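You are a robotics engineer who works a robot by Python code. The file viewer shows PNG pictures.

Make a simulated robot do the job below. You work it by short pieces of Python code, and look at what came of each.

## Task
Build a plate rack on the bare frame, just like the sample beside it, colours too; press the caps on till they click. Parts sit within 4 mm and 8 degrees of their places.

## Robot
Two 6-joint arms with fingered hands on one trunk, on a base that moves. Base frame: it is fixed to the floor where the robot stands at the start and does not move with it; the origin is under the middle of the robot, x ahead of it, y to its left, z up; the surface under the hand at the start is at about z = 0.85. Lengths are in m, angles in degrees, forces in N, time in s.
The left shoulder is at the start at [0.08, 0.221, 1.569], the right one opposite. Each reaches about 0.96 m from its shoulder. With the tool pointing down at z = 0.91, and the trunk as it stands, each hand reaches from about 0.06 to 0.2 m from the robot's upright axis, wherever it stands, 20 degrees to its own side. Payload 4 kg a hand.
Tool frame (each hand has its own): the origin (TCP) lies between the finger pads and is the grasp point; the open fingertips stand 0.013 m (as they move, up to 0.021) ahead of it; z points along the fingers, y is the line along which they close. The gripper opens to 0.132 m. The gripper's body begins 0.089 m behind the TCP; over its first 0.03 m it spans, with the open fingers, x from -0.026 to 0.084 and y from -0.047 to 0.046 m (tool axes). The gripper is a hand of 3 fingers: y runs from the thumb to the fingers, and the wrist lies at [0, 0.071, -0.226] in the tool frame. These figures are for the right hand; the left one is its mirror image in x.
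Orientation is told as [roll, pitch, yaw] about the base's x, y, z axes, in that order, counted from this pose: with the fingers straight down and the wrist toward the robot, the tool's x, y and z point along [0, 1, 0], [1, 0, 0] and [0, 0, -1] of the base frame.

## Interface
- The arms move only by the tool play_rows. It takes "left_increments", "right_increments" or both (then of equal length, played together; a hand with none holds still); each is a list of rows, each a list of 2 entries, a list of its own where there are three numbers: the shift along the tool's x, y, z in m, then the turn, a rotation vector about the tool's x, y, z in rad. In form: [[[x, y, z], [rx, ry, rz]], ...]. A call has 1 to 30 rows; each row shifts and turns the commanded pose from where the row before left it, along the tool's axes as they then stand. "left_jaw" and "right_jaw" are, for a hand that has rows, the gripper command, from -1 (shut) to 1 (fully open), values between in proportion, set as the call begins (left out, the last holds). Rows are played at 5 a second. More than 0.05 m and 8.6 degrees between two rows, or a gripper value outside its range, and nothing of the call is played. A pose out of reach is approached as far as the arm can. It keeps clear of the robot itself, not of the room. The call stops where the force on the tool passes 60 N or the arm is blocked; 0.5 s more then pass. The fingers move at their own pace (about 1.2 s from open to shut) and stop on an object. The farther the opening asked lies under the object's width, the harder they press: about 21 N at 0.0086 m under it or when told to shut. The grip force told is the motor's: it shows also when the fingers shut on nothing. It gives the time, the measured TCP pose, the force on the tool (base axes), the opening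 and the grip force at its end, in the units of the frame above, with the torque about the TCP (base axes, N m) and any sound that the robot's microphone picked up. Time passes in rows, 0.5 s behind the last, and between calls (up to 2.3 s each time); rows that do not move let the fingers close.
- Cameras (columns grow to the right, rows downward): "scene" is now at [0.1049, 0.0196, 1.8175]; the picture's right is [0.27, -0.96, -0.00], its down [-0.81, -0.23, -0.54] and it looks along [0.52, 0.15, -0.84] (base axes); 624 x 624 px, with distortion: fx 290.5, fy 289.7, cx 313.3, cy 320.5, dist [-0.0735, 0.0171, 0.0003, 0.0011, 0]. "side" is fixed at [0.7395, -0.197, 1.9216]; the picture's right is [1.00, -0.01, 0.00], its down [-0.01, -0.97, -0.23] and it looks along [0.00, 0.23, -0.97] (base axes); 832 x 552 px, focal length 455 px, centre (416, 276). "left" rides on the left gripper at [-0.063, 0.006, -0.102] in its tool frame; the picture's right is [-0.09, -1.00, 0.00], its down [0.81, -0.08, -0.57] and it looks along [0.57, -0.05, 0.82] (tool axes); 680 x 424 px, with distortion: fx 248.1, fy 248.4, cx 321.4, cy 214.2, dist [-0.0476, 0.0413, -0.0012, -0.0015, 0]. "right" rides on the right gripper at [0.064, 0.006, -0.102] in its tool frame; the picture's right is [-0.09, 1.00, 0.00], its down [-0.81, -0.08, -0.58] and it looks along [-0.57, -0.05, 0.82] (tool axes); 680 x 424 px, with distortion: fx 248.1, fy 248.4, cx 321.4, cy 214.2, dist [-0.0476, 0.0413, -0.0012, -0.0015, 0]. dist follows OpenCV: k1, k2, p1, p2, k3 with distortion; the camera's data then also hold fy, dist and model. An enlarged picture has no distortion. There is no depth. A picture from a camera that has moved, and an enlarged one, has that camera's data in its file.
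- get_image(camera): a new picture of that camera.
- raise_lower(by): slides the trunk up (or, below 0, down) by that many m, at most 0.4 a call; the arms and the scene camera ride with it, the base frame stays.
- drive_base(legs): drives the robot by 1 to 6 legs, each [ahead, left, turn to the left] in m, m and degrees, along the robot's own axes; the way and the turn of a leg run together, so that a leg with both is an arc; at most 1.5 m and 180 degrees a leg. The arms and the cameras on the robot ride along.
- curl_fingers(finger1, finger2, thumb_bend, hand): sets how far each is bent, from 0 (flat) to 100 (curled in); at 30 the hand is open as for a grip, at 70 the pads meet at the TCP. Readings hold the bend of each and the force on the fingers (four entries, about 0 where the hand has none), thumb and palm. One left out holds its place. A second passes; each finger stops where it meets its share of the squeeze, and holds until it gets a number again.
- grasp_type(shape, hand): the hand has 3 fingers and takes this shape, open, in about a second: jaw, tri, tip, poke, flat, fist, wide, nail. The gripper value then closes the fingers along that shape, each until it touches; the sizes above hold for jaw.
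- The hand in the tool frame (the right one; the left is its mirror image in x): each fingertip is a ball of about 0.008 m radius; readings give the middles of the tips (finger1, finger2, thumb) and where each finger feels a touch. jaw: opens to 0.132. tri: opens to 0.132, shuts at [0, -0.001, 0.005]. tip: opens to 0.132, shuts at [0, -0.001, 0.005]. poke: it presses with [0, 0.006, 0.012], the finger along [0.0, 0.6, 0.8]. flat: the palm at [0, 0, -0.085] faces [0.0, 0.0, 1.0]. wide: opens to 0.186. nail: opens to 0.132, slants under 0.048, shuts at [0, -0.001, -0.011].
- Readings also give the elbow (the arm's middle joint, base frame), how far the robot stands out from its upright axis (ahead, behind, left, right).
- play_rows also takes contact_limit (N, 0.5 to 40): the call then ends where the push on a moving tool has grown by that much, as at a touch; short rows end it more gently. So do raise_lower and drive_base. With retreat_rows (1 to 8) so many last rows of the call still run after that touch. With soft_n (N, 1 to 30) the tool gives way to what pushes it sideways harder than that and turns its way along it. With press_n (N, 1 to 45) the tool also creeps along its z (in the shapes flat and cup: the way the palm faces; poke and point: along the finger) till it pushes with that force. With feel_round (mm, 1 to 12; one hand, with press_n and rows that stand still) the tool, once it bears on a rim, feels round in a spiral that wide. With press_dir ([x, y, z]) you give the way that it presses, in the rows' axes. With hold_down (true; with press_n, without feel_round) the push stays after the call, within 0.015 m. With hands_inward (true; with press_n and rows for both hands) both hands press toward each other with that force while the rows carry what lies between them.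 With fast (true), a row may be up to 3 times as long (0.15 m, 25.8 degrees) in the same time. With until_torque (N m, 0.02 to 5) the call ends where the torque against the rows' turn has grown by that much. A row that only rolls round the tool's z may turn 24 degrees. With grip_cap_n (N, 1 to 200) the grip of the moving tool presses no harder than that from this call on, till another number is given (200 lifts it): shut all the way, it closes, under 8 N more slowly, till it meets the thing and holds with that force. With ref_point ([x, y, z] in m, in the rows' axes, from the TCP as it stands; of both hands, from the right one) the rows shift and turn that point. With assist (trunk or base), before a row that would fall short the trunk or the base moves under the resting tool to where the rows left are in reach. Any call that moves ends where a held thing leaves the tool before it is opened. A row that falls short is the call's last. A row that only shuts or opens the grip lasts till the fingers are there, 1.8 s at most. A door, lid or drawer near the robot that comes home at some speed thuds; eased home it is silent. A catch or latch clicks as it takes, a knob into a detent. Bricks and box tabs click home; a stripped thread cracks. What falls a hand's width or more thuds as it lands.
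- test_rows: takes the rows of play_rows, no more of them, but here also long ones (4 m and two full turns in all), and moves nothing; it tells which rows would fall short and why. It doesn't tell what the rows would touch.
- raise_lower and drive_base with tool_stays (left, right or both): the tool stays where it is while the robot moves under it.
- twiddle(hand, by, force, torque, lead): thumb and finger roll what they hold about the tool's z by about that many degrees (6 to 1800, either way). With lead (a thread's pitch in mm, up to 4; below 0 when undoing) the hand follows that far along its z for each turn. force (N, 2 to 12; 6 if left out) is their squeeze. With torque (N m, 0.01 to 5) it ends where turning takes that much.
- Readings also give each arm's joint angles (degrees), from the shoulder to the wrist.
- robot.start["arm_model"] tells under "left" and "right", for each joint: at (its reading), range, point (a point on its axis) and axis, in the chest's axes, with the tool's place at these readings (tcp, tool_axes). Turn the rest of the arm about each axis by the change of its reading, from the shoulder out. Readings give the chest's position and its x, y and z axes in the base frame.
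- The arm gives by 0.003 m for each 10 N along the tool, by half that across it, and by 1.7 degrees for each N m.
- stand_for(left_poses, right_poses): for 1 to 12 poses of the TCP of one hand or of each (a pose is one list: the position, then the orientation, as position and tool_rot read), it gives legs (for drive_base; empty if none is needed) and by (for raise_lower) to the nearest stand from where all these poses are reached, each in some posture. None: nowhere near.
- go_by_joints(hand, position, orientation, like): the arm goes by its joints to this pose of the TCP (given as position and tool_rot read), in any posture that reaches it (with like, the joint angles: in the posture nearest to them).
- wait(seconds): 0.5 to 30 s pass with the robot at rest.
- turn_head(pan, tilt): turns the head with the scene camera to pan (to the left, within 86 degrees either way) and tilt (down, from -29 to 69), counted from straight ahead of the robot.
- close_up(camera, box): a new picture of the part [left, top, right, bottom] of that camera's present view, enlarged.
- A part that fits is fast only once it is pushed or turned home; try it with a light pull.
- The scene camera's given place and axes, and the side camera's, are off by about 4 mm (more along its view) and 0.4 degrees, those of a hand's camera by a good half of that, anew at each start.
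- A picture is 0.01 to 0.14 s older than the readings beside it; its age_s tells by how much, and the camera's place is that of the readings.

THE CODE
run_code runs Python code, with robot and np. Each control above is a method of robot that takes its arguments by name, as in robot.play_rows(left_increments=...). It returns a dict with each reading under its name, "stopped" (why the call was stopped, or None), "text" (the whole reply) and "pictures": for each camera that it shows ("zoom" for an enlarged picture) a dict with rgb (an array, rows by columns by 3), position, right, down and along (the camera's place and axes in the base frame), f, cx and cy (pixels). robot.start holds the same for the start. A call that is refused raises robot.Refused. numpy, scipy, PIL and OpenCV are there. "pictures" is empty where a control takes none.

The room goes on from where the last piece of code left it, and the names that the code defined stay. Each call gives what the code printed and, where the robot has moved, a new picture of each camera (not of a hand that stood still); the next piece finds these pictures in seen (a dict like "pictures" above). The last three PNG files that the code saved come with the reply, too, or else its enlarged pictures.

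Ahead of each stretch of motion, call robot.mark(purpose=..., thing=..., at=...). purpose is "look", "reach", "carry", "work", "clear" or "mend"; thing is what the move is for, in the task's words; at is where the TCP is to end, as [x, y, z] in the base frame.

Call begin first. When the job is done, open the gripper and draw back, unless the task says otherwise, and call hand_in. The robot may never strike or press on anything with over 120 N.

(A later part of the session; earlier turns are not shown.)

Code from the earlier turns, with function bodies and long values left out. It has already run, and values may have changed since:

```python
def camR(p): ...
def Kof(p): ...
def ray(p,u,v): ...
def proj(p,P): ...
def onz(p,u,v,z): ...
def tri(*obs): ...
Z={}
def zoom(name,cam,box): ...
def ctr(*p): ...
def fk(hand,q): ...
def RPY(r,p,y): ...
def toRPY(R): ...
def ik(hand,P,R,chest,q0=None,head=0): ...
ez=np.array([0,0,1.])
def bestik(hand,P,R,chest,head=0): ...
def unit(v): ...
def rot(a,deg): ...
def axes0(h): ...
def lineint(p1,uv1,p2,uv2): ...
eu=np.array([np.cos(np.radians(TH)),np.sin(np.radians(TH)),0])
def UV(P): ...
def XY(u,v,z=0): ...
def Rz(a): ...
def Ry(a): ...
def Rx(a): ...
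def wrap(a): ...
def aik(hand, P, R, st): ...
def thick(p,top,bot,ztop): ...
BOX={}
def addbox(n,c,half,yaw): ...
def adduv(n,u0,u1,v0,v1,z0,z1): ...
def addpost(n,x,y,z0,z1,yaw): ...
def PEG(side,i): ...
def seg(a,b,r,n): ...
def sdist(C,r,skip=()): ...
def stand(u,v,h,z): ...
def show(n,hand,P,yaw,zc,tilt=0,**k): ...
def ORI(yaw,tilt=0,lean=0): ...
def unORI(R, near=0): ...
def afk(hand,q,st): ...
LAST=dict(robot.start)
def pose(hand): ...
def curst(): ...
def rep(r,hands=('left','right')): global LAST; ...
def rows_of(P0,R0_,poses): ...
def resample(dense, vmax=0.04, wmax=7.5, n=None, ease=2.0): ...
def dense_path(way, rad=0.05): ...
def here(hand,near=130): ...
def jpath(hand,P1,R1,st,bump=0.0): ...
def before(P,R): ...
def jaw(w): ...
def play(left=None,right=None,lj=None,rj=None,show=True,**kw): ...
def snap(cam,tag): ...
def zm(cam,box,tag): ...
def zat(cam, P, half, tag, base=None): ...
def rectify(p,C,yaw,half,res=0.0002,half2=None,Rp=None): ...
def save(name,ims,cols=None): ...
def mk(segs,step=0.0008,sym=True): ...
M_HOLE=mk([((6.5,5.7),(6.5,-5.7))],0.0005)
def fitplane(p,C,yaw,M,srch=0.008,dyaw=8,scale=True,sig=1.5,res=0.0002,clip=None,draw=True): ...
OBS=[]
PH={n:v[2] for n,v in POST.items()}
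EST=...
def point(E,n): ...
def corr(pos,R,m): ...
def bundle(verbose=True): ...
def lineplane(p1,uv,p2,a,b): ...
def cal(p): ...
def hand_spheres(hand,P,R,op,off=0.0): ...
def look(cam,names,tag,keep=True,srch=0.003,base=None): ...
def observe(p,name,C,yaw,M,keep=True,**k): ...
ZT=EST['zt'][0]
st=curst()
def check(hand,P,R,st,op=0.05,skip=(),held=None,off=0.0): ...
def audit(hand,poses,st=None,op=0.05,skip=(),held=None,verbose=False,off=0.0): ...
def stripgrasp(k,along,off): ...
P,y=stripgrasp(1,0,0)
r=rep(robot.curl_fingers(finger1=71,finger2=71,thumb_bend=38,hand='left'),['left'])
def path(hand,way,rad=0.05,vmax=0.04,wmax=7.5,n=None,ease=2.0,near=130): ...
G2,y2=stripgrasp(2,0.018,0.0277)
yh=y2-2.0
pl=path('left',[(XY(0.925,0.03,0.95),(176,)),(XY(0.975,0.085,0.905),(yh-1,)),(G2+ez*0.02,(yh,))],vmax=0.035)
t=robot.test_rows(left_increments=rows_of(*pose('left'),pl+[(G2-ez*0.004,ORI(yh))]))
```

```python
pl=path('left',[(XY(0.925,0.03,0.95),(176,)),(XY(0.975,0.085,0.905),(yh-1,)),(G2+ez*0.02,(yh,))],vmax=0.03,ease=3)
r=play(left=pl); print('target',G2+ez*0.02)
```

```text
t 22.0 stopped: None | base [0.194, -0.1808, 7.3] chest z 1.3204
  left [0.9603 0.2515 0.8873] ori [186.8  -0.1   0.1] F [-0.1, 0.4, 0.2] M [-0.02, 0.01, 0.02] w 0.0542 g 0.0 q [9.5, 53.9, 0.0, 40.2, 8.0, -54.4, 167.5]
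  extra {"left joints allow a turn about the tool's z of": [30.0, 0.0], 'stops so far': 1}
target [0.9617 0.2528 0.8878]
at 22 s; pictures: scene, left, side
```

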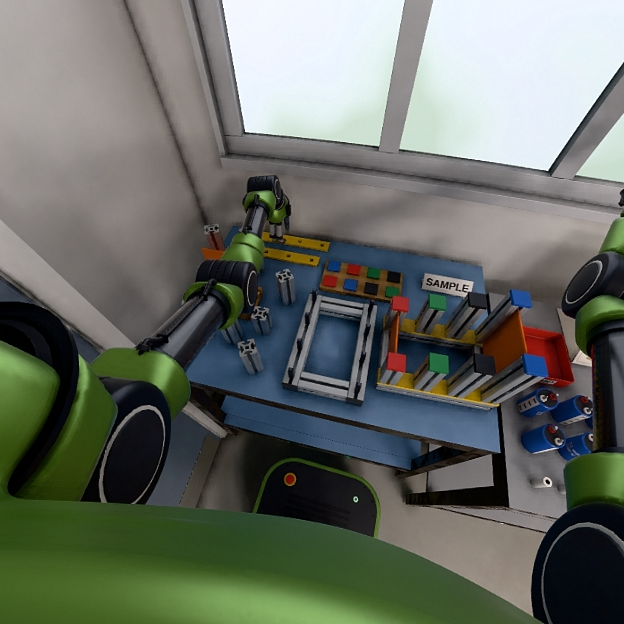

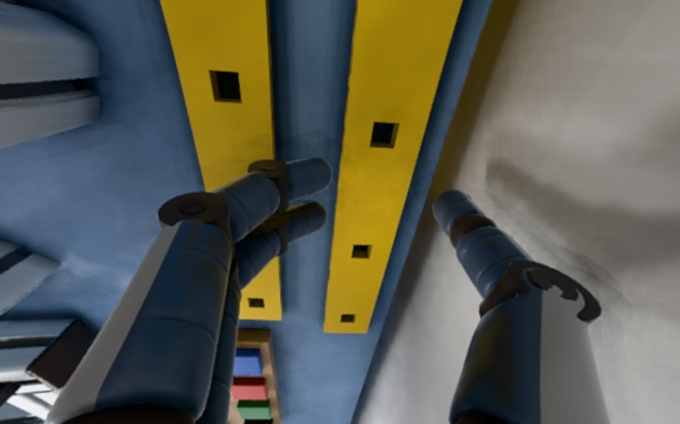

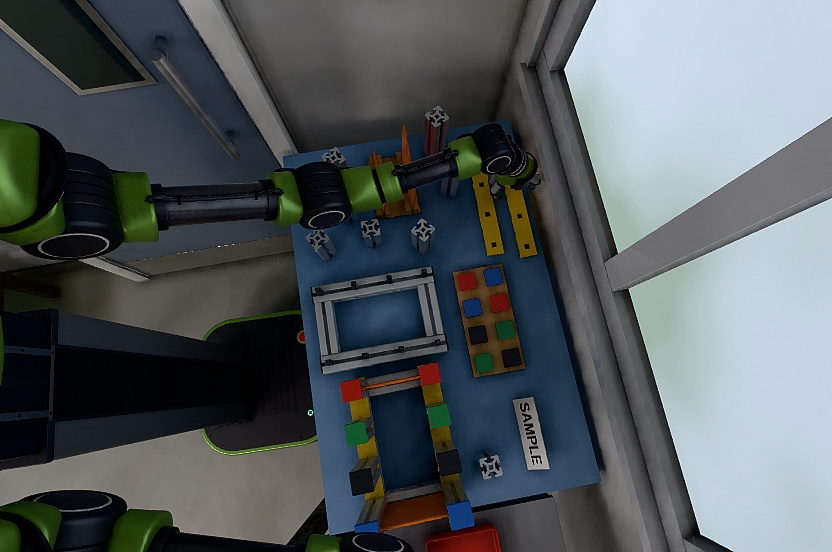

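```python
ims=look('left',['h22','h23','h24','h12','h14'],'L3_',srch=0.004)
ims+=look('scene',['A','B','C','G','h24','h14','L1','L4','R1','R4'],'C3_',srch=0.004)
save('a.png',ims,8)
bundle()
print(LAST['left_fingertips'])
```

```text
h22 left [0.9856 0.279  0.8623] yaw 9.04 s 1.000 sc 5.80      off mm [0.08 0.11]
h23 left [0.9983 0.1996 0.8623] yaw 9.04 s 1.000 sc 6.33      off mm [ 0.15 -0.28]
h24 left [1.0109 0.12   0.8623] yaw 9.04 s 1.000 sc 5.76      off mm [ 0.24 -0.87]
h12 left [0.9069 0.285  0.8623] yaw 8.34 s 1.000 sc 6.01      off mm [-0.51  0.03]
h14 left [0.9303 0.1257 0.8623] yaw 8.34 s 1.000 sc 6.92      off mm [-0.36 -0.96]
A scene [0.5223 0.1163 0.9644] yaw 40.42 s 1.001 sc 5.07      off mm [-0.14  0.39]
B scene [0.6361 0.1487 0.9345] yaw 9.92 s 1.000 sc 5.35      off mm [-0.12  0.69]
C scene [0.7563 0.1327 0.9643] yaw 51.22 s 1.000 sc 5.65      off mm [-0.16  0.44]
G scene [0.7898 0.3755 1.0243] yaw 36.05 s 1.001 sc 4.78      off mm [-0.32  0.13]
h24 scene [1.0109 0.1214 0.8623] yaw 9.04 s 1.000 sc 5.33      off mm [0.22 0.54]
h14 scene [0.9306 0.1265 0.8623] yaw 8.34 s 1.000 sc 5.43      off mm [-0.03 -0.1 ]
L1 scene [0.5217 0.0049 0.9421] yaw 9.42 s 1.000 sc 4.97      off mm [0.16 0.23]
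L4 scene [0.7587 0.0444 0.9421] yaw 9.42 s 1.000 sc 4.70      off mm [0.33 0.46]
R1 scene [ 0.5473 -0.1529  0.9421] yaw 9.42 s 1.000 sc 4.36      off mm [-0.46  0.33]
R4 scene [ 0.785  -0.1132  0.9421] yaw 9.42 s 1.000 sc 5.15      off mm [0.49 0.69]
zt [0.8547] +- [0.0017]
hp [0.0879] +- [0.0005]
frame [ 0.653  -0.0547  9.4469] +- [0.0005 0.0004 0.0797]
s1 [0.913  0.2454 8.3631] +- [0.0005 0.0004 0.102 ]
s2 [0.9917 0.2395 9.0504] +- [0.0005 0.0004 0.1053]
A [ 0.5224  0.1159 40.3488  0.0001] +- [0.0005 0.0005 0.1094 0.0003]
B [0.6361 0.1481 9.9341 0.0001] +- [0.0005 0.0004 0.0983 0.0003]
C [ 0.7563  0.1322 51.2446 -0.    ] +- [0.0005 0.0004 0.0984 0.0003]
D [ 0.5776  0.2119 11.4236 -0.0001] +- [0.0005 0.0005 0.119  0.0003]
E [ 0.5582  0.2949 33.8789 -0.0008] +- [0.0007 0.0006 0.1263 0.0005]
F [  0.8267   0.2763 -16.3875  -0.    ] +- [0.0006 0.0004 0.1308 0.0004]
G [ 0.79    0.3753 36.0575 -0.    ] +- [0.0006 0.0005 0.1065 0.0004]
H [ 0.8863 -0.3676 11.5736  0.0007] +- [0.0007 0.0006 0.1133 0.0005]
side [-1.15  0.34 -4.3 ] [ 0.   -0.13  0.  ] +- [1.6 1.6 1.8] [0.08 0.08 0.07]
sbside [0.0013] +- [0.0015]
scene [-1.39 -1.25  0.8 ] [0.05 0.14 0.3 ] +- [1.2 1.3 1.7] [0.07 0.07 0.09]
sbscene [0.0034] +- [0.0015]
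left [-2.11  0.66  3.92] [ 0.15 -0.12  0.1 ] +- [0.5 1.  1.4] [0.08 0.07 0.08]
sbleft [0.0038] +- [0.0015]
right [ 1.36  4.42 -2.78] [-0.16 -0.12  0.18] +- [1.1 1.5 1.5] [0.21 0.15 0.12]
sbright [-0.0009] +- [0.003]
left [ 0.1  -0.32 -0.04] [0.03 0.02 0.02]
scene [-0.01 -0.02  0.1 ] [0.01 0.   0.01]
left [-0.    0.52 -0.65] [-0.08 -0.01  0.06]
scene [ 0.02 -0.01 -0.04] [0.   0.01 0.01]
right [ 0.19  0.07 -0.11] [-0.    0.03  0.04]
scene [-0.15 -0.    0.03] [ 0.    0.   -0.02]
left [-0.21 -0.01  0.33] [ 0.04 -0.04 -0.08]
right [-0.14  0.03  0.07] [-0.02 -0.05 -0.02]
left [ 0.05 -0.11  0.31] [0.02 0.01 0.01]
scene [ 0.13  0.02 -0.09] [-0.01 -0.    0.01]
cost 69.59086974100153 n 346 rms mm 0.29473162963923655 [('E', 'left', [0.2, -0.7]), ('E', 'left', [3.3, -0.0])]
[[-0.0119, 0.0061, 0.0041], [0.0112, 0.0056, 0.004], [0.0, -0.0621, 0.0047]]
at 22 s; pictures: a.png
```

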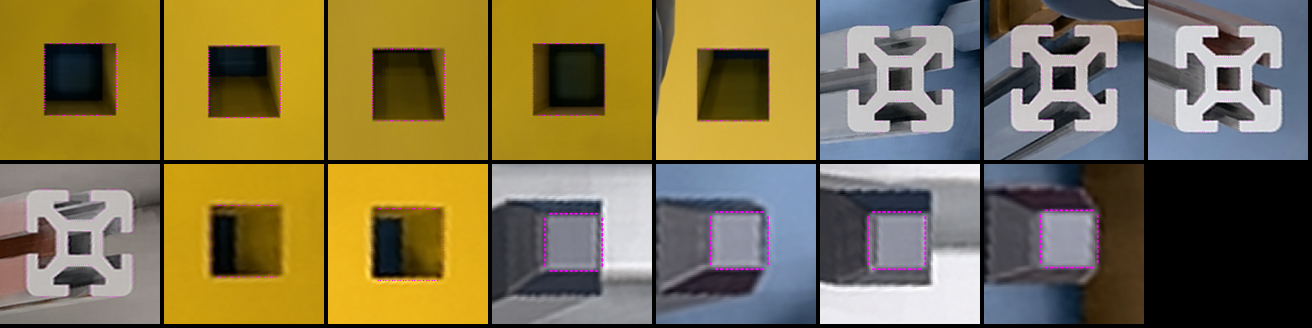

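```python
del OBS[[i for i,o in enumerate(OBS) if o['name']=='E' and o['cam']=='left' and o['score']<2][0]]
ZT=EST['zt'][0]
G2,y2=stripgrasp(2,0.018,0.0281)
P,R=pose('left'); Rg=ORI(187.2)
pl=[(np.array([G2[0],G2[1],z]),Rg) for z in (0.881,0.875,0.871,0.869,0.8675,0.866,0.8645,0.863)]
r=play(left=pl,contact_limit=3)
print({k:v for k,v in r.items() if k.startswith('left_f')})
```

```text
t 24.5 stopped: None | base [0.194, -0.1808, 7.3] chest z 1.3204
  left [0.9628 0.253  0.8645] ori [187.3  -0.1   0.1] F [0.3, 1.0, -0.3] M [-0.01, -0.01, 0.0] w 0.0542 g 0.1 q [9.5, 55.3, 0.0, 33.5, 8.1, -49.2, 167.2]
  extra {"left joints allow a turn about the tool's z of": [20.0, 0.0], 'stops so far': 1}
{'left_ft_force': [0.3, 1.0, -0.3], 'left_finger_force': 0.1, 'left_finger forces': [0.0, 0.0, 0.0, 0.0, 0.0, 0.0], 'left_fingertips': [[-0.0119, 0.0061, 0.0041], [0.0112, 0.0056, 0.004], [0.0, -0.0621, 0.0047]]}
at 24 s; pictures: scene, left, side
```

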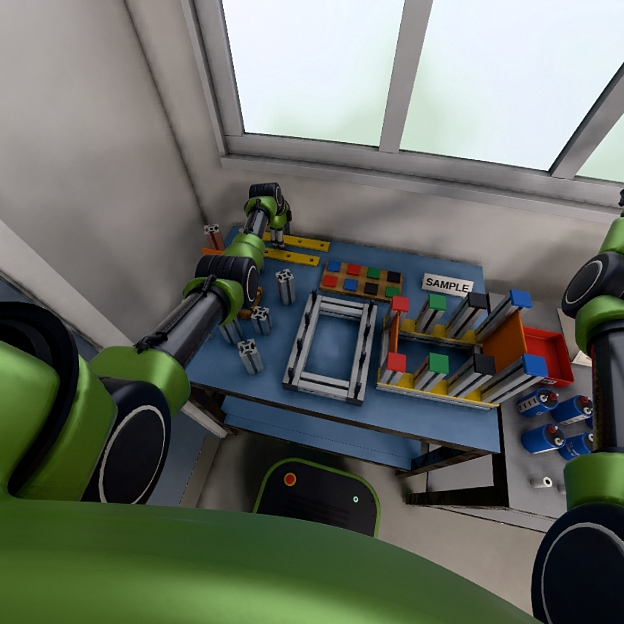

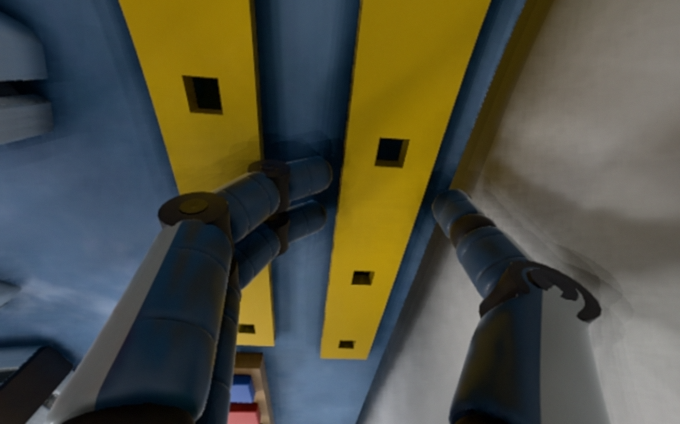

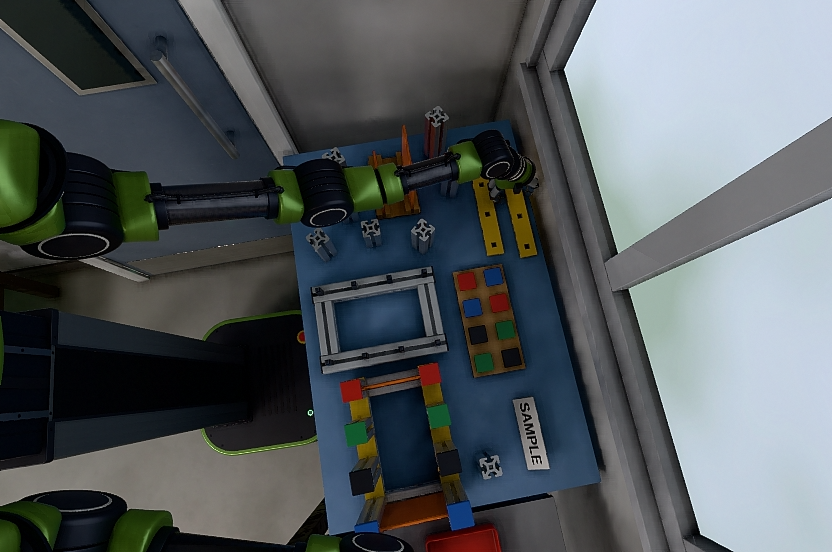

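```python
P,R=pose('left')
pl=[(P+[-0.0008,0,-dz],R) for dz in (0.0015,0.003,0.004,0.005,0.006,0.007)]
r=play(left=pl,contact_limit=2.5)
print({k:v for k,v in r.items() if k.startswith('left_f')})
```

```text
t 25.8 stopped: stopped in row 4 (left hand): the force on the tool changed by as much as was asked; the commanded pose now lies on the row's line, as far along as the tool got | base [0.194, -0.1808, 7.3] chest z 1.3204
  left [0.9624 0.2531 0.864 ] ori [187.4  -0.1   0.1] F [0.2, 0.9, 2.7] M [0.0, -0.05, -0.01] w 0.0546 g 1.2 q [9.5, 55.3, 0.0, 33.3, 8.2, -49.1, 167.2]
  extra {'left_touch': [None, [0.0116, 0.0042, 0.0139], None], "left joints allow a turn about the tool's z of": [20.0, 0.0], 'stops so far': 1, 'stopped in row 4 (left hand)': "the force on the tool changed by as much as was asked; the commanded pose now lies on the row's line, as far along as the tool got"}
{'left_ft_force': [0.2, 0.9, 2.7], 'left_finger_force': 1.2, 'left_finger forces': [0.3, 2.5, 0.0, 0.0, 0.0, 0.0], 'left_fingertips': [[-0.0119, 0.0061, 0.0041], [0.0118, 0.0054, 0.0051], [0.0, -0.0621, 0.0047]]}
at 26 s; pictures: scene, side
```

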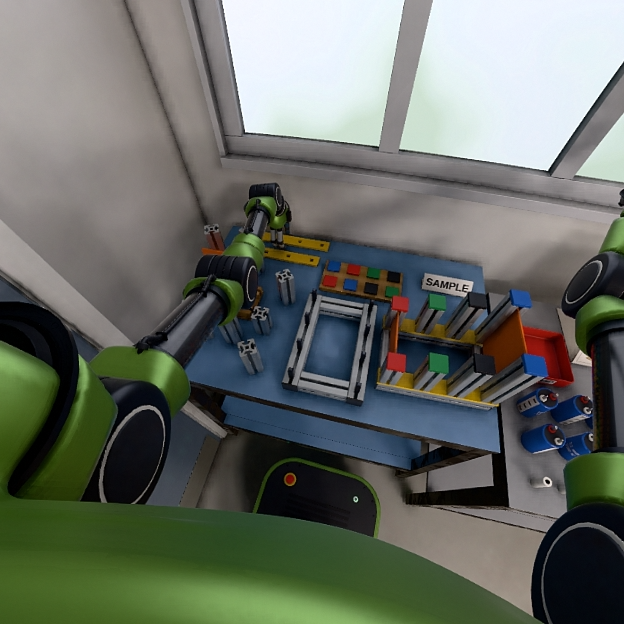

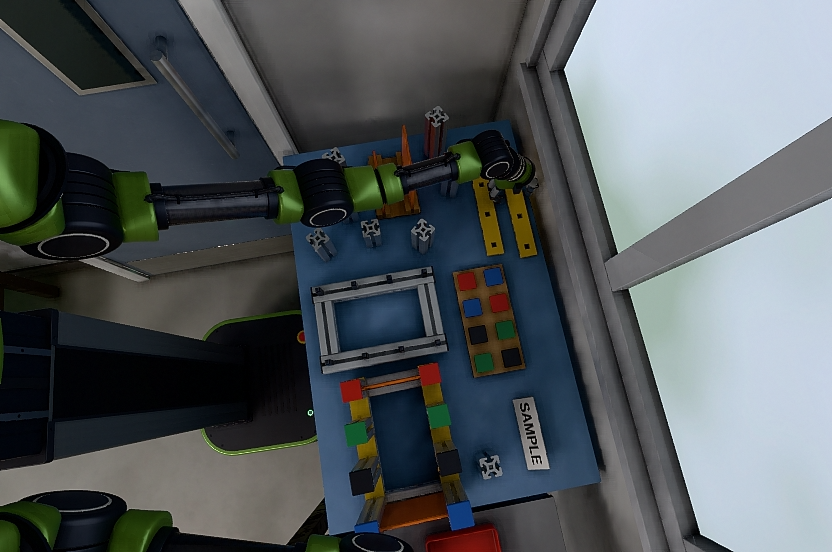

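```python
ZTM=0.851
r=rep(robot.curl_fingers(finger1=80,finger2=80,thumb_bend=47,hand='left'),['left'])
print({k:v for k,v in r.items() if k.startswith('left_f') or k=='left_bend'})
bundle(False); ZT=EST['zt'][0]; print(ZT,EST['left'],EST['hp'],EST['frame'])
p=snap('left','grip2'); save('a.png',p['rgb'])
```

```text
t 26.9 stopped: None | base [0.1941, -0.1808, 7.3] chest z 1.3204
  left [0.963  0.2514 0.864 ] ori [187.4   0.    0.2] F [1.1, 0.3, 3.6] M [-0.05, -0.02, 0.02] w 0.0363 g 17.0 q [9.5, 55.1, 0.0, 33.8, 8.1, -49.2, 167.4]
  extra {'left_mean force': [0.43, 0.2, 2.42], 'left_touch': [[-0.0153, -0.0023, 0.0075], [0.0097, -0.0031, 0.0072], [-0.0003, -0.042, 0.0041]], 'right_mean force': [0.01, 0.1, 0.0], 'stops so far': 1}
{'left_ft_force': [1.1, 0.3, 3.6], 'left_finger_force': 17.0, 'left_bend': [74.0, 74.0, 48.0], 'left_finger forces': [10.4, 8.1, 0.0, 0.0, 16.4, 0.0], 'left_fingertips': [[-0.0111, 0.001, 0.0002], [0.0121, 0.0001, 0.0003], [0.0001, -0.048, 0.0035]]}
cost 37.810012086322516 n 343 rms mm 0.14123961917161285 []
0.8512504387041457 [-0.0015 -0.0005  0.007   0.0046 -0.0019  0.0021] [0.0881] [ 0.6535 -0.0551  9.4228]
at 27 s; pictures: scene, left, side, a.png
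```

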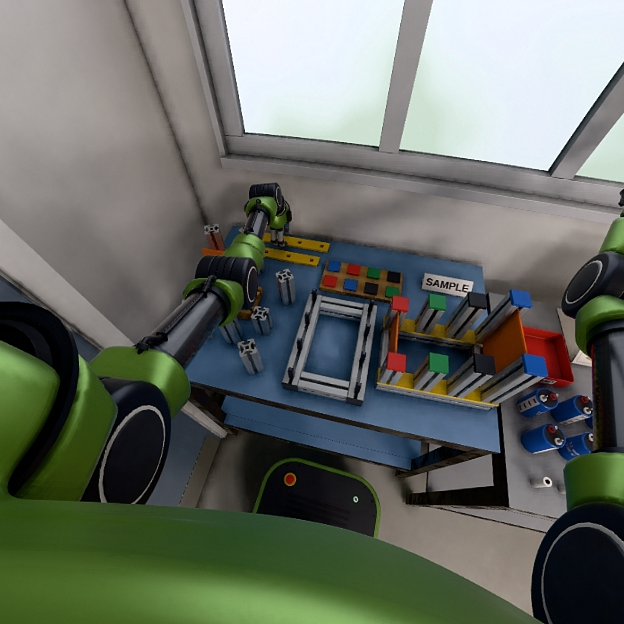

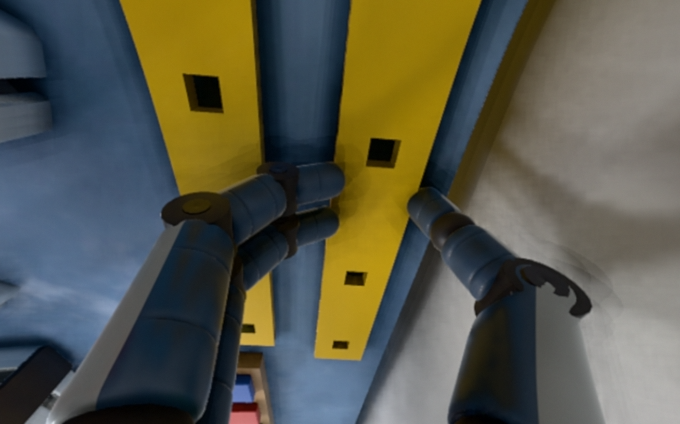

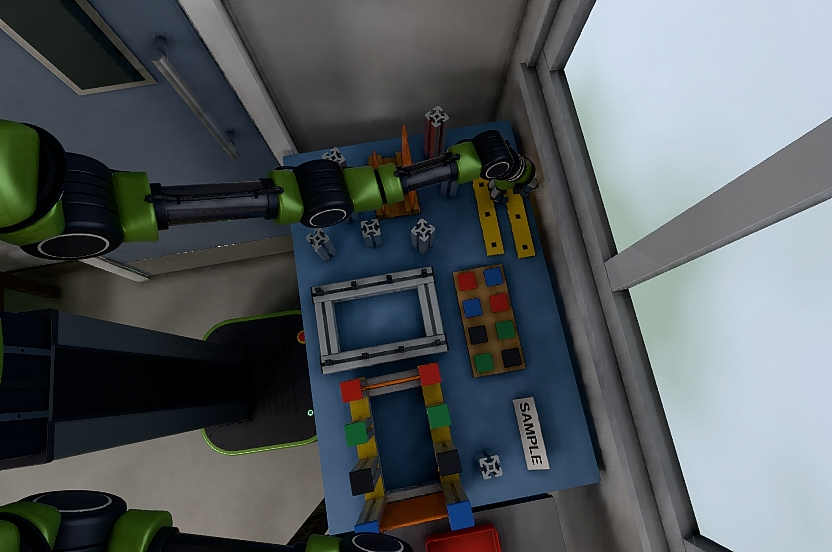

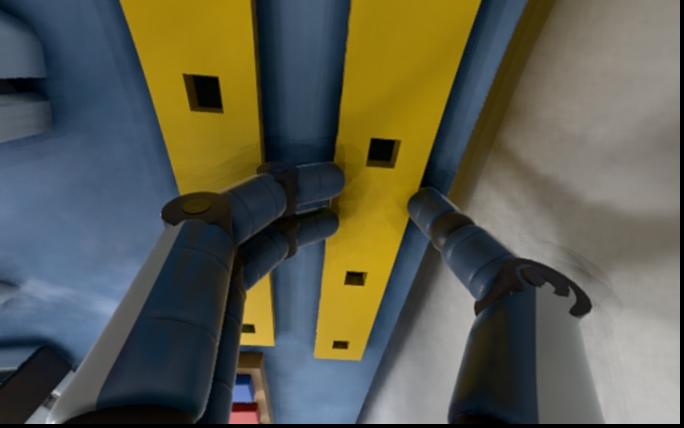

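```python
p=zm('left',[270,130,470,255],'g'); q=zat('scene',[0.975,0.25,0.865],0.06,'g2'); s=zat('side',[0.985,0.24,0.865],0.06,'g3')
pc=cal(p); P,R=pose('left')
for n in ('h22','h23','h24'):
    X=point(EST,n)-eu*0.005; f=fitplane(cal(zat('left',X,0.03,'t')),X,9.0,M_HOLE,srch=0.004,dyaw=0,scale=False); print(n,f['X'],UV(f['X']),R.T@(f['X']-P))
save('a.png',p['rgb']); save('b.png',q['rgb']); save('c.png',s['rgb'])
```

```text
h22 [0.9831 0.2772 0.8593] [1.0141 0.1218 0.8593] [-0.023  -0.0232  0.0048]
h23 [0.9951 0.1979 0.8593] [1.0137 0.0416 0.8593] [ 0.0572 -0.0249  0.0048]
h24 [1.0071 0.1188 0.8593] [ 1.0133 -0.0384  0.8593] [ 0.1372 -0.0266  0.0048]
at 27 s; pictures: a.png, b.png, c.png
```

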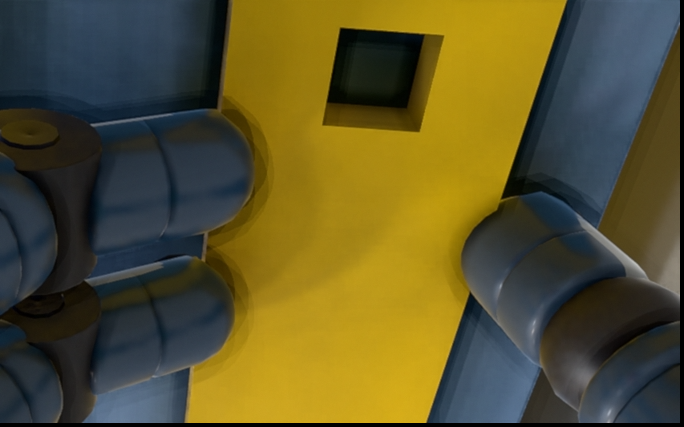

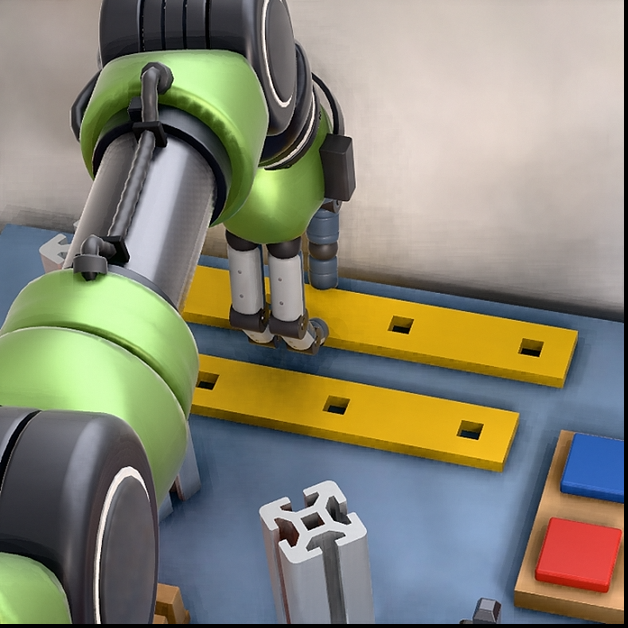

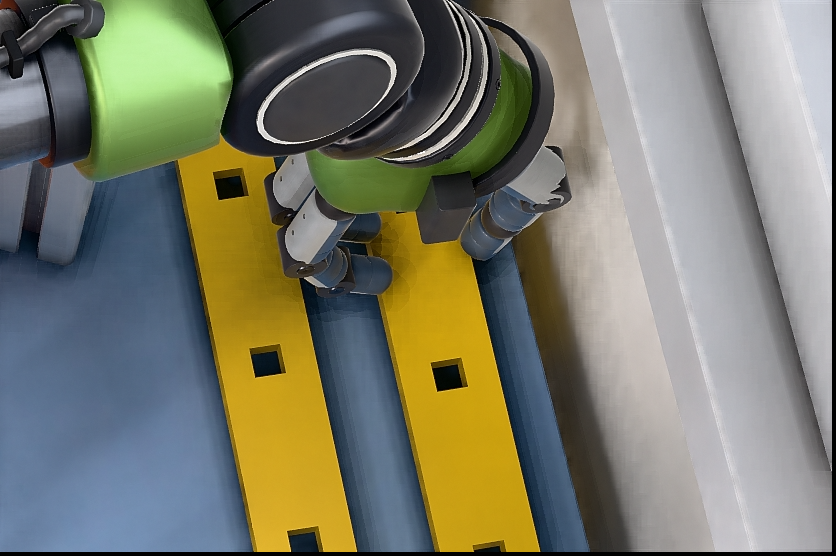

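```python
robot.mark(purpose='mend',thing='grip on the far yellow strip',at=[0.963,0.2514,0.864])
r=rep(robot.curl_fingers(finger1=68,finger2=68,hand='left'),['left'])
print({k:v for k,v in r.items() if k.startswith('left_f') or k=='left_bend'})
r=rep(robot.curl_fingers(thumb_bend=58,hand='left'),['left'])
print({k:v for k,v in r.items() if k.startswith('left_f') or k=='left_bend'})
p=zm('left',[250,130,450,255],'g'); save('a.png',p['rgb'])
```

```text
t 28.3 stopped: None | base [0.194, -0.1808, 7.3] chest z 1.3204
  left [0.9622 0.253  0.8646] ori [187.3  -0.    0.1] F [-1.9, 0.3, 3.8] M [0.03, -0.16, -0.03] w 0.0423 g 3.3 q [9.5, 55.2, 0.0, 33.6, 8.2, -49.3, 167.3]
  extra {'left_mean force': [0.28, 0.27, 4.52], 'left_touch': [None, [0.0115, -0.0005, 0.0065], [0.0002, -0.0467, 0.0107]], 'right_mean force': [-0.06, -0.11, -0.1], 'stops so far': 1}
{'left_ft_force': [-1.9, 0.3, 3.8], 'left_finger_force': 3.3, 'left_bend': [70.0, 71.0, 47.0], 'left_finger forces': [0.0, 1.8, 0.1, 0.0, 4.3, 0.1], 'left_fingertips': [[-0.0125, 0.009, 0.0039], [0.012, 0.0051, 0.0045], [-0.0004, -0.0472, 0.0037]]}
t 29.8 stopped: None | base [0.194, -0.1808, 7.3] chest z 1.3204
  left [0.9614 0.2533 0.8661] ori [187.4  -0.2   0.1] F [-1.4, -1.1, 4.6] M [0.03, 0.0, 0.04] w 0.0379 g 9.5 q [9.5, 55.1, 0.0, 34.0, 8.0, -49.5, 167.3]
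  extra {'left_mean force': [-0.4, -0.42, 4.69], 'left_touch': [[-0.0121, 0.0062, 0.007], [0.0113, 0.0061, 0.0072], [0.0003, -0.0351, 0.0075]], 'right_mean force': [0.17, -0.16, -0.02], 'stops so far': 1}
{'left_ft_force': [-1.4, -1.1, 4.6], 'left_finger_force': 9.5, 'left_bend': [68.0, 68.0, 52.0], 'left_finger forces': [6.5, 3.0, 0.0, 0.0, 8.8, 0.0], 'left_fingertips': [[-0.0126, 0.0125, 0.004], [0.0126, 0.0123, 0.0046], [-0.0002, -0.0399, 0.0053]]}
at 30 s; pictures: scene, side, a.png
```

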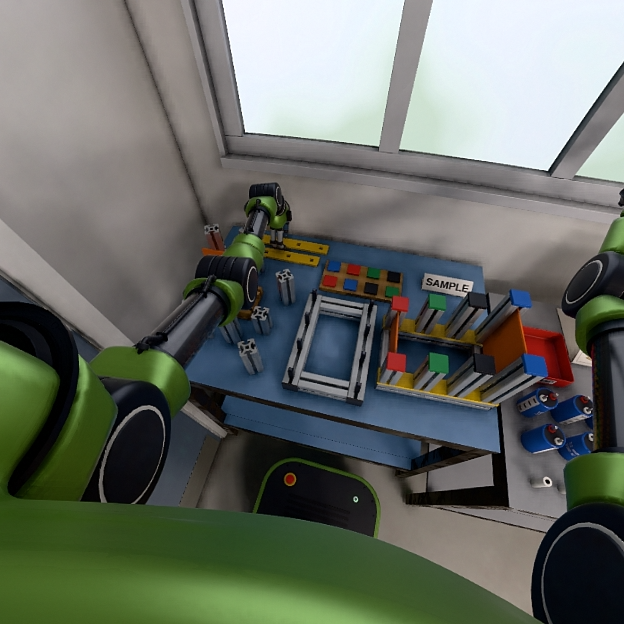

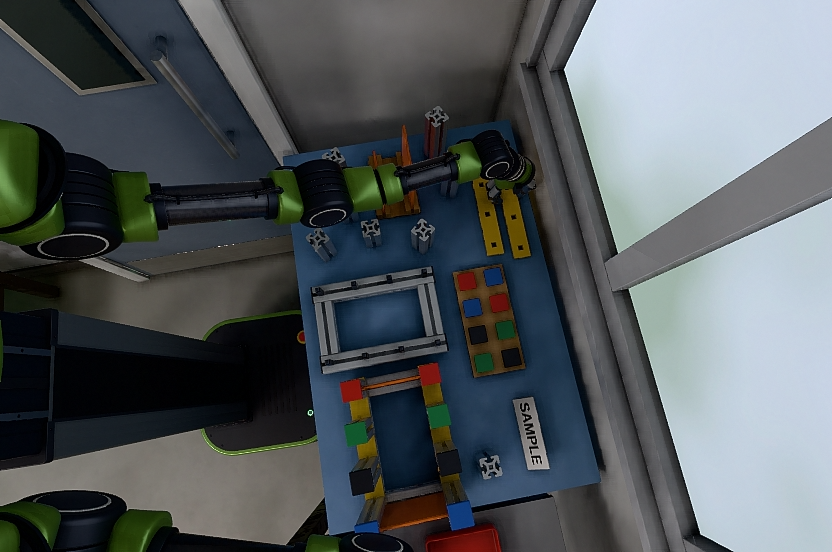

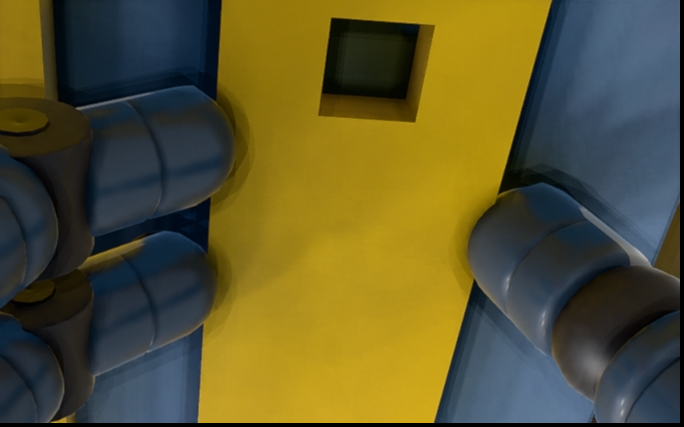

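```python
for n,(c,h,Rb) in list(BOX.items()): BOX[n]=(c+[0,0,-0.002],h,Rb)
for n in PH: addpost(n,EST[n][0],EST[n][1],ZT,ZT+PH[n],EST[n][2])
def PEG(side,i): X=point(EST,'%s%d'%(side,i)); X[2]=0; return X
FY=EST['frame'][2]; ex=Rz(FY)[:,0]; ey=Rz(FY)[:,1]
P,R=pose('left'); hs=[]
for n in ('h22','h23','h24'):
    X=point(EST,n)-eu*0.012; f=fitplane(cal(zat('left',X,0.04,'t',snap('left','t'))),X,9.0,M_HOLE,srch=0.007,dyaw=0,scale=False); hs.append(R.T@(f['X']-P)); print(n,f['X'],UV(f['X']),hs[-1])
def strip_held(c):
    pts=np.array([[x,y,0] for x in np.linspace(-0.138,0.138,24) for y in (-0.014,0.014)])+c
    return pts,np.full(len(pts),0.006)
held=strip_held([0.017,-0.015,0.011])
st=curst()
pl=path('left',[(P+ez*0.035,(187,)),(XY(0.935,0.045,0.925),(180,)),(XY(0.90,0.0,0.94),(170,))],rad=0.025,vmax=0.025)
audit('left',pl,op=0.04,off=-0.015,held=held,verbose=True)
RM=(PEG('R',1)+PEG('R',4))/2
for zc in (1.32,1.42):
  for z in (0.975,0.904):
    Rr=ORI(FY+90); Pp=RM+ez*z-Rr@np.array([0.017,-0.015,0]); print(check('left',Pp,Rr,(*st[:3],zc),0.05,('railR','pegR1','pegR2','pegR3','pegR4'),held,off=-0.015))
```

```text
h22 [0.9742 0.2754 0.8593] [1.0051 0.1214 0.8593] [-0.0203 -0.0156  0.0069]
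h23 [0.9862 0.1955 0.8593] [1.0045 0.0406 0.8593] [ 0.0605 -0.0171  0.0067]
h24 [0.9981 0.1156 0.8593] [ 1.0039 -0.0402  0.8593] [ 0.1413 -0.0186  0.0064]
left {'n': 9, 'bad': [], 'spare': 0.011, 'm': (4, 1, [9, 55, 37, 8, -53, 168]), 'arm': (0.012, 'A', 8), 'hand': (0.008, 'table', 0), 'held': (0.004, 'table', 0)}
[0.9614 0.2533 0.8721] [187.  -0.   0.] {'ok': True, 'spare': 0.011, 'm': 5, 'q': [10, 57, 32, 8, -49, 167], 'arm': (0.03, 'sill'), 'hand': (0.008, 'table'), 'held': (0.004, 'table')}
[0.96   0.2513 0.89  ] [187.  -0.   0.] {'ok': True, 'spare': 0.017, 'm': 4, 'q': [9, 55, 37, 8, -53, 168], 'arm': (0.031, 'sill'), 'hand': (0.014, 'wall'), 'held': (0.022, 'table')}
[0.9505 0.2377 0.9066] [185.  -0.   0.] {'ok': True, 'spare': 0.034, 'm': 4, 'q': [9, 51, 48, 8, -60, 168], 'arm': (0.042, 'sill'), 'hand': (0.019, 'sill'), 'held': (0.024, 'tray')}
[0.9374 0.2188 0.9139] [183.   0.   0.] {'ok': True, 'spare': 0.053, 'm': 5, 'q': [8, 48, 56, 8, -65, 167], 'arm': (0.048, 'D'), 'hand': (0.024, 'sill'), 'held': (0.023, 'tray')}
[0.9243 0.1997 0.921 ] [181.   0.   0.] {'ok': True, 'spare': 0.071, 'm': 5, 'q': [7, 44, 63, 9, -69, 167], 'arm': (0.042, 'A'), 'hand': (0.031, 'sill'), 'held': (0.03, 'tray')}
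[0.912  0.18   0.9276] [178.   0.   0.] {'ok': True, 'spare': 0.088, 'm': 6, 'q': [5, 42, 69, 10, -72, 166], 'arm': (0.03, 'A'), 'hand': (0.041, 'sill'), 'held': (0.037, 'tray')}
[0.9005 0.1597 0.9338] [174.   0.   0.] {'ok': True, 'spare': 0.103, 'm': 8, 'q': [4, 40, 74, 11, -75, 164], 'arm': (0.02, 'A'), 'hand': (0.048, 'F'), 'held': (0.043, 'tray')}
[0.892  0.1444 0.9385] [171.   0.   0.] {'ok': True, 'spare': 0.114, 'm': 10, 'q': [3, 38, 77, 13, -78, 162], 'arm': (0.014, 'A'), 'hand': (0.048, 'C'), 'held': (0.047, 'tray')}
[0.8892 0.1392 0.94  ] [170.   0.   0.] {'ok': True, 'spare': 0.117, 'm': 10, 'q': [3, 38, 79, 13, -78, 162], 'arm': (0.012, 'A'), 'hand': (0.046, 'C'), 'held': (0.049, 'tray')}
{'ok': True, 'spare': 0.27, 'm': 3, 'q': [-20, 21, 115, 40, -112, 136], 'arm': (0.039, 'pegL1'), 'hand': (0.019, 'splate1'), 'held': (0.025, 's4')}
{'ok': True, 'spare': 0.247, 'm': 11, 'q': [-20, 15, 110, 38, -104, 128], 'arm': (0.049, 'pegL1'), 'hand': (0.004, 'sframe'), 'held': (0.022, 'sframe')}
{'ok': True, 'spare': 0.234, 'm': 15, 'q': [-20, 13, 107, 37, -100, 125], 'arm': (0.117, 'A'), 'hand': (0.019, 'splate1'), 'held': (0.025, 's4')}
{'ok': True, 'spare': 0.198, 'm': 24, 'q': [-20, 9, 99, 37, -91, 119], 'arm': (0.108, 'pegL1'), 'hand': (0.004, 'sframe'), 'held': (0.022, 'sframe')}
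at 30 s; pictures: 150_zoom.png, 152_zoom.png, 154_zoom.png
```

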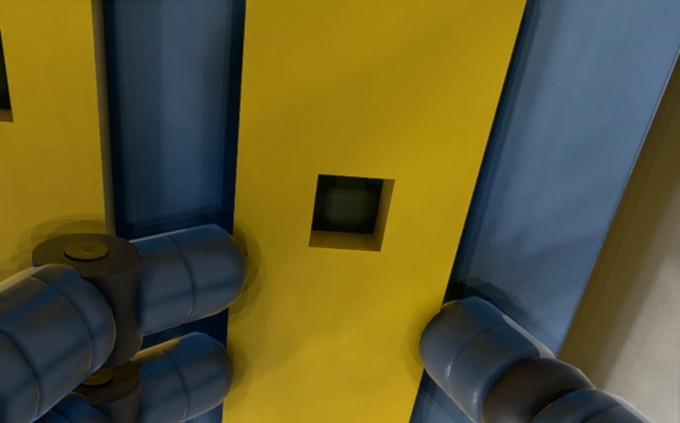

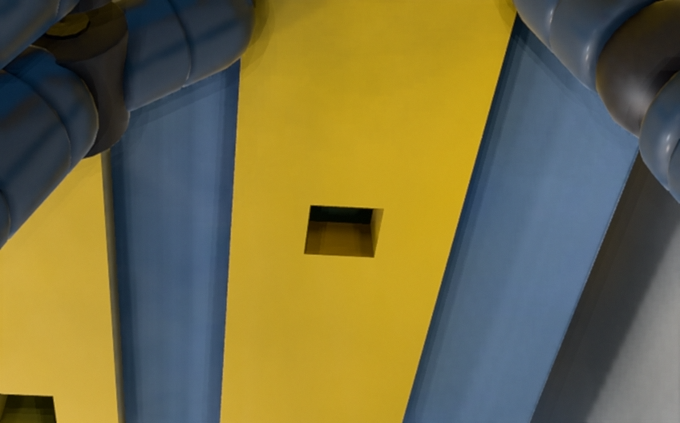

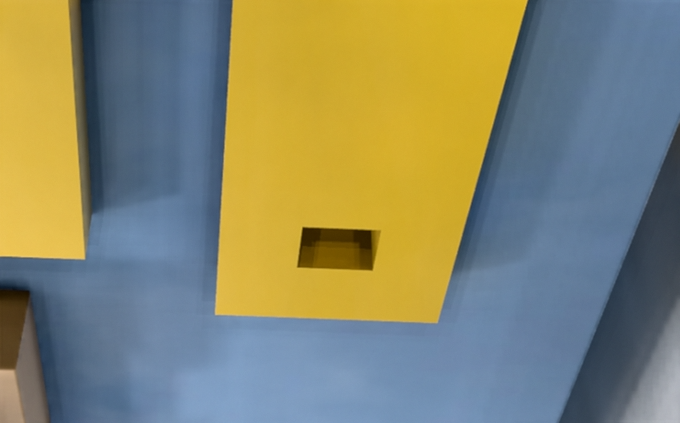

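```python
robot.mark(purpose='carry',thing='yellow strip to the right rail',at=[0.648,-0.122,0.906])
P,R=pose('left')
pl=path('left',[(P+ez*0.033,(187,)),(XY(0.925,0.04,0.92),(179,))],rad=0.025,vmax=0.02)
audit('left',pl,op=0.04,off=-0.015,held=held)
r=play(left=pl)
print({k:v for k,v in r.items() if k.startswith('left_f') or k=='left_bend'})
```

```text
left {'n': 8, 'bad': [], 'spare': 0.01, 'm': (4, 1, [9, 56, 36, 8, -52, 168]), 'arm': (0.025, 'A', 7), 'hand': (0.006, 'table', 0), 'held': (0.003, 'table', 0)}
t 31.9 stopped: None | base [0.1941, -0.1808, 7.3] chest z 1.3195
  left [0.9068 0.1814 0.9178] ori [179.3   0.3   0. ] F [0.9, 1.5, 0.4] M [-0.03, -0.08, 0.27] w 0.034 g 6.5 q [5.6, 39.7, 0.0, 72.0, 9.5, -72.6, 166.7]
  extra {'left_touch': [[-0.0171, 0.0122, 0.0154], None, [-0.0002, -0.0274, 0.0056]], "left joints allow a turn about the tool's z of": [90.0, 0.0], 'stops so far': 1}
{'left_ft_force': [0.9, 1.5, 0.4], 'left_finger_force': 6.5, 'left_bend': [66.0, 68.0, 55.0], 'left_finger forces': [6.1, 0.0, 0.0, 0.0, 7.4, 0.1], 'left_fingertips': [[-0.0118, 0.0134, 0.0064], [0.0126, 0.0123, 0.0046], [-0.0001, -0.0336, 0.004]]}
at 32 s; pictures: scene, left, side
```

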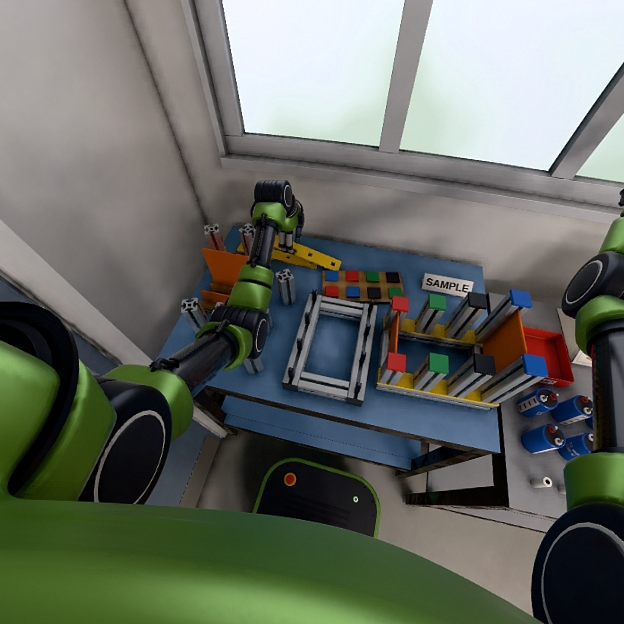

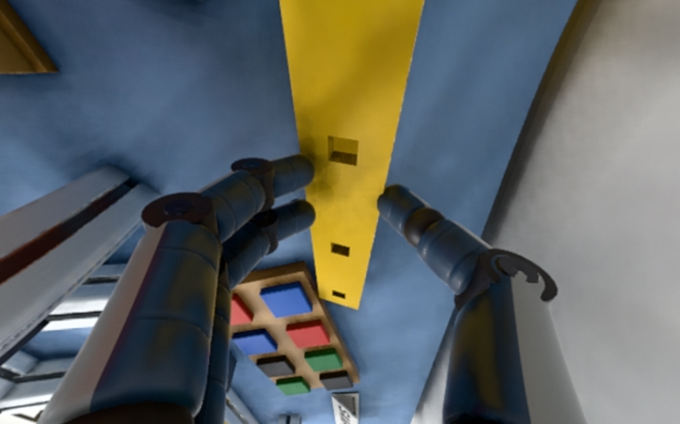

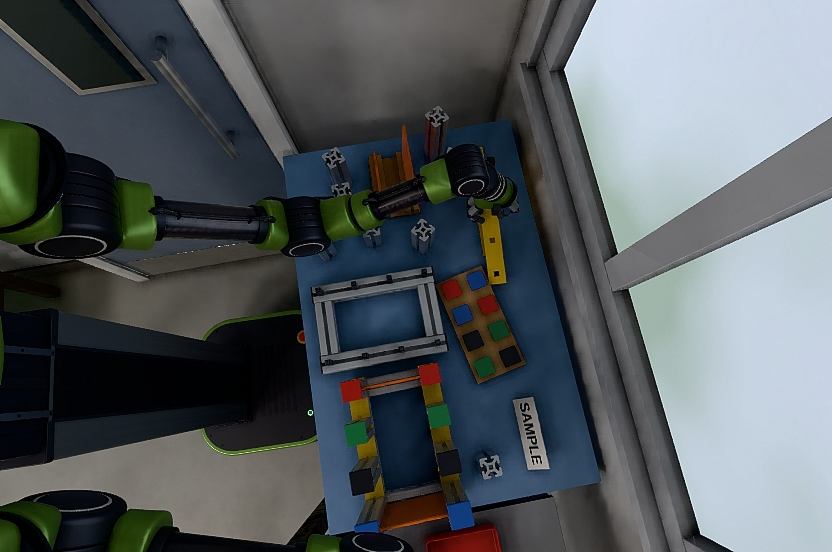

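```python
a=zm('side',[400,130,580,400],'m1'); b=zm('scene',[230,200,410,320],'m2'); c=zm('left',[200,100,480,400],'m3')
print(LAST['text'])
```

```text
time_s: 31.9
left_position: [0.9068, 0.1814, 0.9178]
left_tool_rot: [0.3, 0.0, 179.3]
left_ft_force: [0.9, 1.5, 0.4]
left_moment: [-0.03, -0.08, 0.27]
left_grip_width: 0.034
left_finger_force: 6.5
left_shape: fingers
left_bend: [66.0, 68.0, 55.0]
left_finger forces: [6.1, 0.0, 0.0, 0.0, 7.4, 0.1]
left_fingertips: [[-0.0118, 0.0134, 0.0064], [0.0126, 0.0123, 0.0046], [-0.0001, -0.0336, 0.004]]
left_touch: [[-0.0171, 0.0122, 0.0154], -, [-0.0002, -0.0274, 0.0056]]
left_joint angles: [5.6, 39.7, 0.0, 72.0, 9.5, -72.6, 166.7]
left_elbow: [0.5071, 0.1092, 1.0596]
right_position: [0.9739, -0.5534, 1.254]
right_tool_rot: [0.1, -0.1, 118.4]
right_ft_force: [-0.3, -0.3, 0.0]
right_moment: [0.01, 0.01, 0.0]
right_grip_width: 0.0612
right_finger_force: 0.1
right_shape: jaw
right_bend: [52.0, 52.0, 51.0]
right_finger forces: [0.1, 0.0, 0.0, 0.0, 0.1, 0.1]
right_fingertips: [[0.0111, 0.0378, 0.0042], [-0.012, 0.0382, 0.0053], [0.0005, -0.0396, 0.0039]]
right_joint angles: [16.7, 75.4, 0.0, 60.7, -31.9, -106.1, -144.9]
right_elbow: [0.6717, -0.4508, 1.2629]
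left joints allow a turn about the tool's z of: [90.0, 0.0]
trunk travel left (down, up): [-0.573, 0.267]
robot x, y, heading: [0.1941, -0.1808, 7.3]
stands out: [0.824, 0.29, 0.358, 0.543]
chest position: [0.2013, -0.1817, 1.3195]
chest axes: [[0.9914, 0.1307, -0.0043], [-0.1307, 0.9914, 0.0003], [0.0043, 0.0003, 1.0]]
head pan, tilt: [15.7, 57.3]
stops so far: 1
at 32 s; pictures: 157_zoom.png, 158_zoom.png, 159_zoom.png
```

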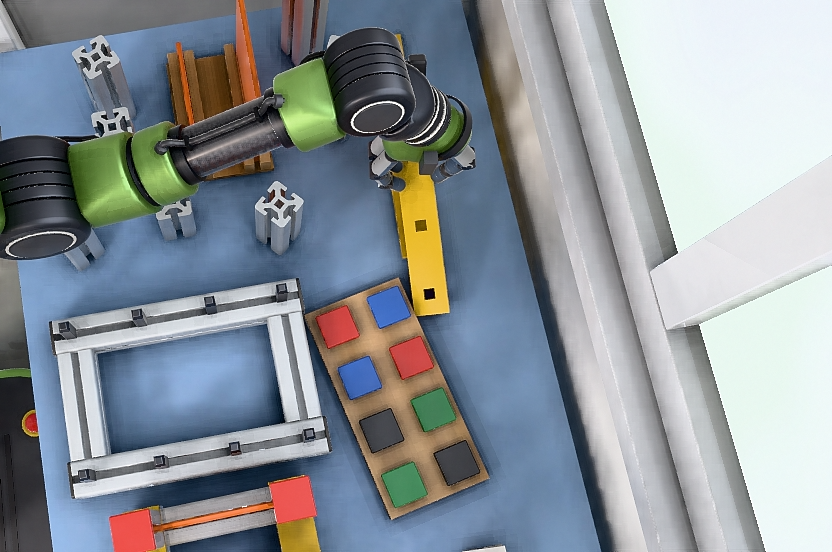

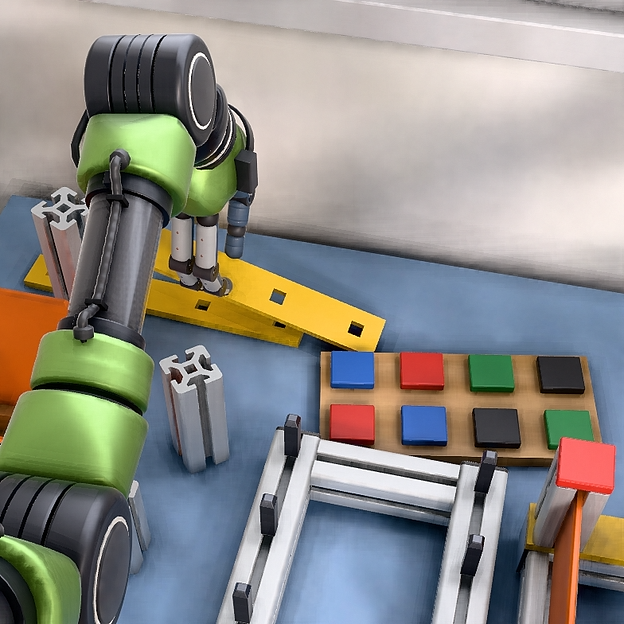

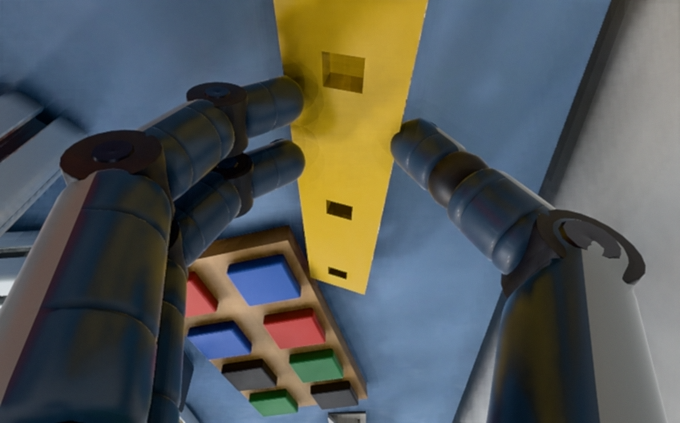

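```python
a,b,c=cal(Z['m1']),cal(Z['m2']),cal(Z['m3'])
h3,e3=tri((a,420,226),(b,278,296),(c,339,210)); h4,e4=tri((a,429,294),(b,356,329),(c,337,273))
d=unit(h3-h4); print(UV(h3),e3,UV(h4),e4,np.linalg.norm(h3-h4),'tilt',np.degrees(np.arcsin(d[2])),'yaw',np.degrees(np.arctan2(d[1],d[0]))-90)
h2=h3+d*0.08; print('h2',UV(h2),proj(c,h2),'centre',UV((h2+h3)/2),'top end',UV(h3+d*0.184))
P,R=pose('left'); print('tcp',UV(P),'centre in tool',R.T@((h2+h3)/2-P))
print('strip1',UV(point(EST,'h11')),UV(point(EST,'h14')),proj(b,point(EST,'h13')))
ims=look('side',['L1','L4','R1','R4'],'S4_',keep=False)
print('tray corners',[UV(onz(a,*uv,0.864)) for uv in [(305,315),(399,278),(489,477),(392,518)]])
```

```text
[ 0.9292 -0.0177  0.8947] [0.0006, 0.0004, 0.0004] [ 0.9268 -0.0944  0.873 ] [0.0001, 0.0004, 0.0003] 0.07979818191899554 tilt 15.790817934965606 yaw 7.071875010274397
h2 [0.9317 0.0593 0.9165] [[341.1263  71.6382]] centre [0.9305 0.0208 0.9056] top end [0.9349 0.1593 0.9448]
tcp [0.9239 0.0389 0.9178] centre in tool [ 0.0167 -0.0094  0.0123]
strip1 [0.9418 0.2207 0.8593] [ 0.9395 -0.0193  0.8593] [[204.7891 300.876 ]]
L1 side [0.5221 0.0048 0.9393] yaw 9.42 s 1.000 sc 4.25      off mm [0.1  0.62]
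L4 side [0.7584 0.0434 0.9393] yaw 9.42 s 1.000 sc 4.57      off mm [-0.39 -0.07]
R1 side [ 0.5476 -0.1539  0.9393] yaw 9.42 s 1.000 sc 4.57      off mm [-0.56 -0.3 ]
R4 side [ 0.7847 -0.1142  0.9393] yaw 9.42 s 1.000 sc 5.40      off mm [-0.23  0.16]
tray corners [array([ 0.7814, -0.0929,  0.864 ]), array([ 0.8981, -0.0677,  0.864 ]), array([ 0.9512, -0.3098,  0.864 ]), array([ 0.8355, -0.3353,  0.864 ])]
at 32 s; pictures: 161_zoom.png, 162_zoom.png, 163_zoom.png
```

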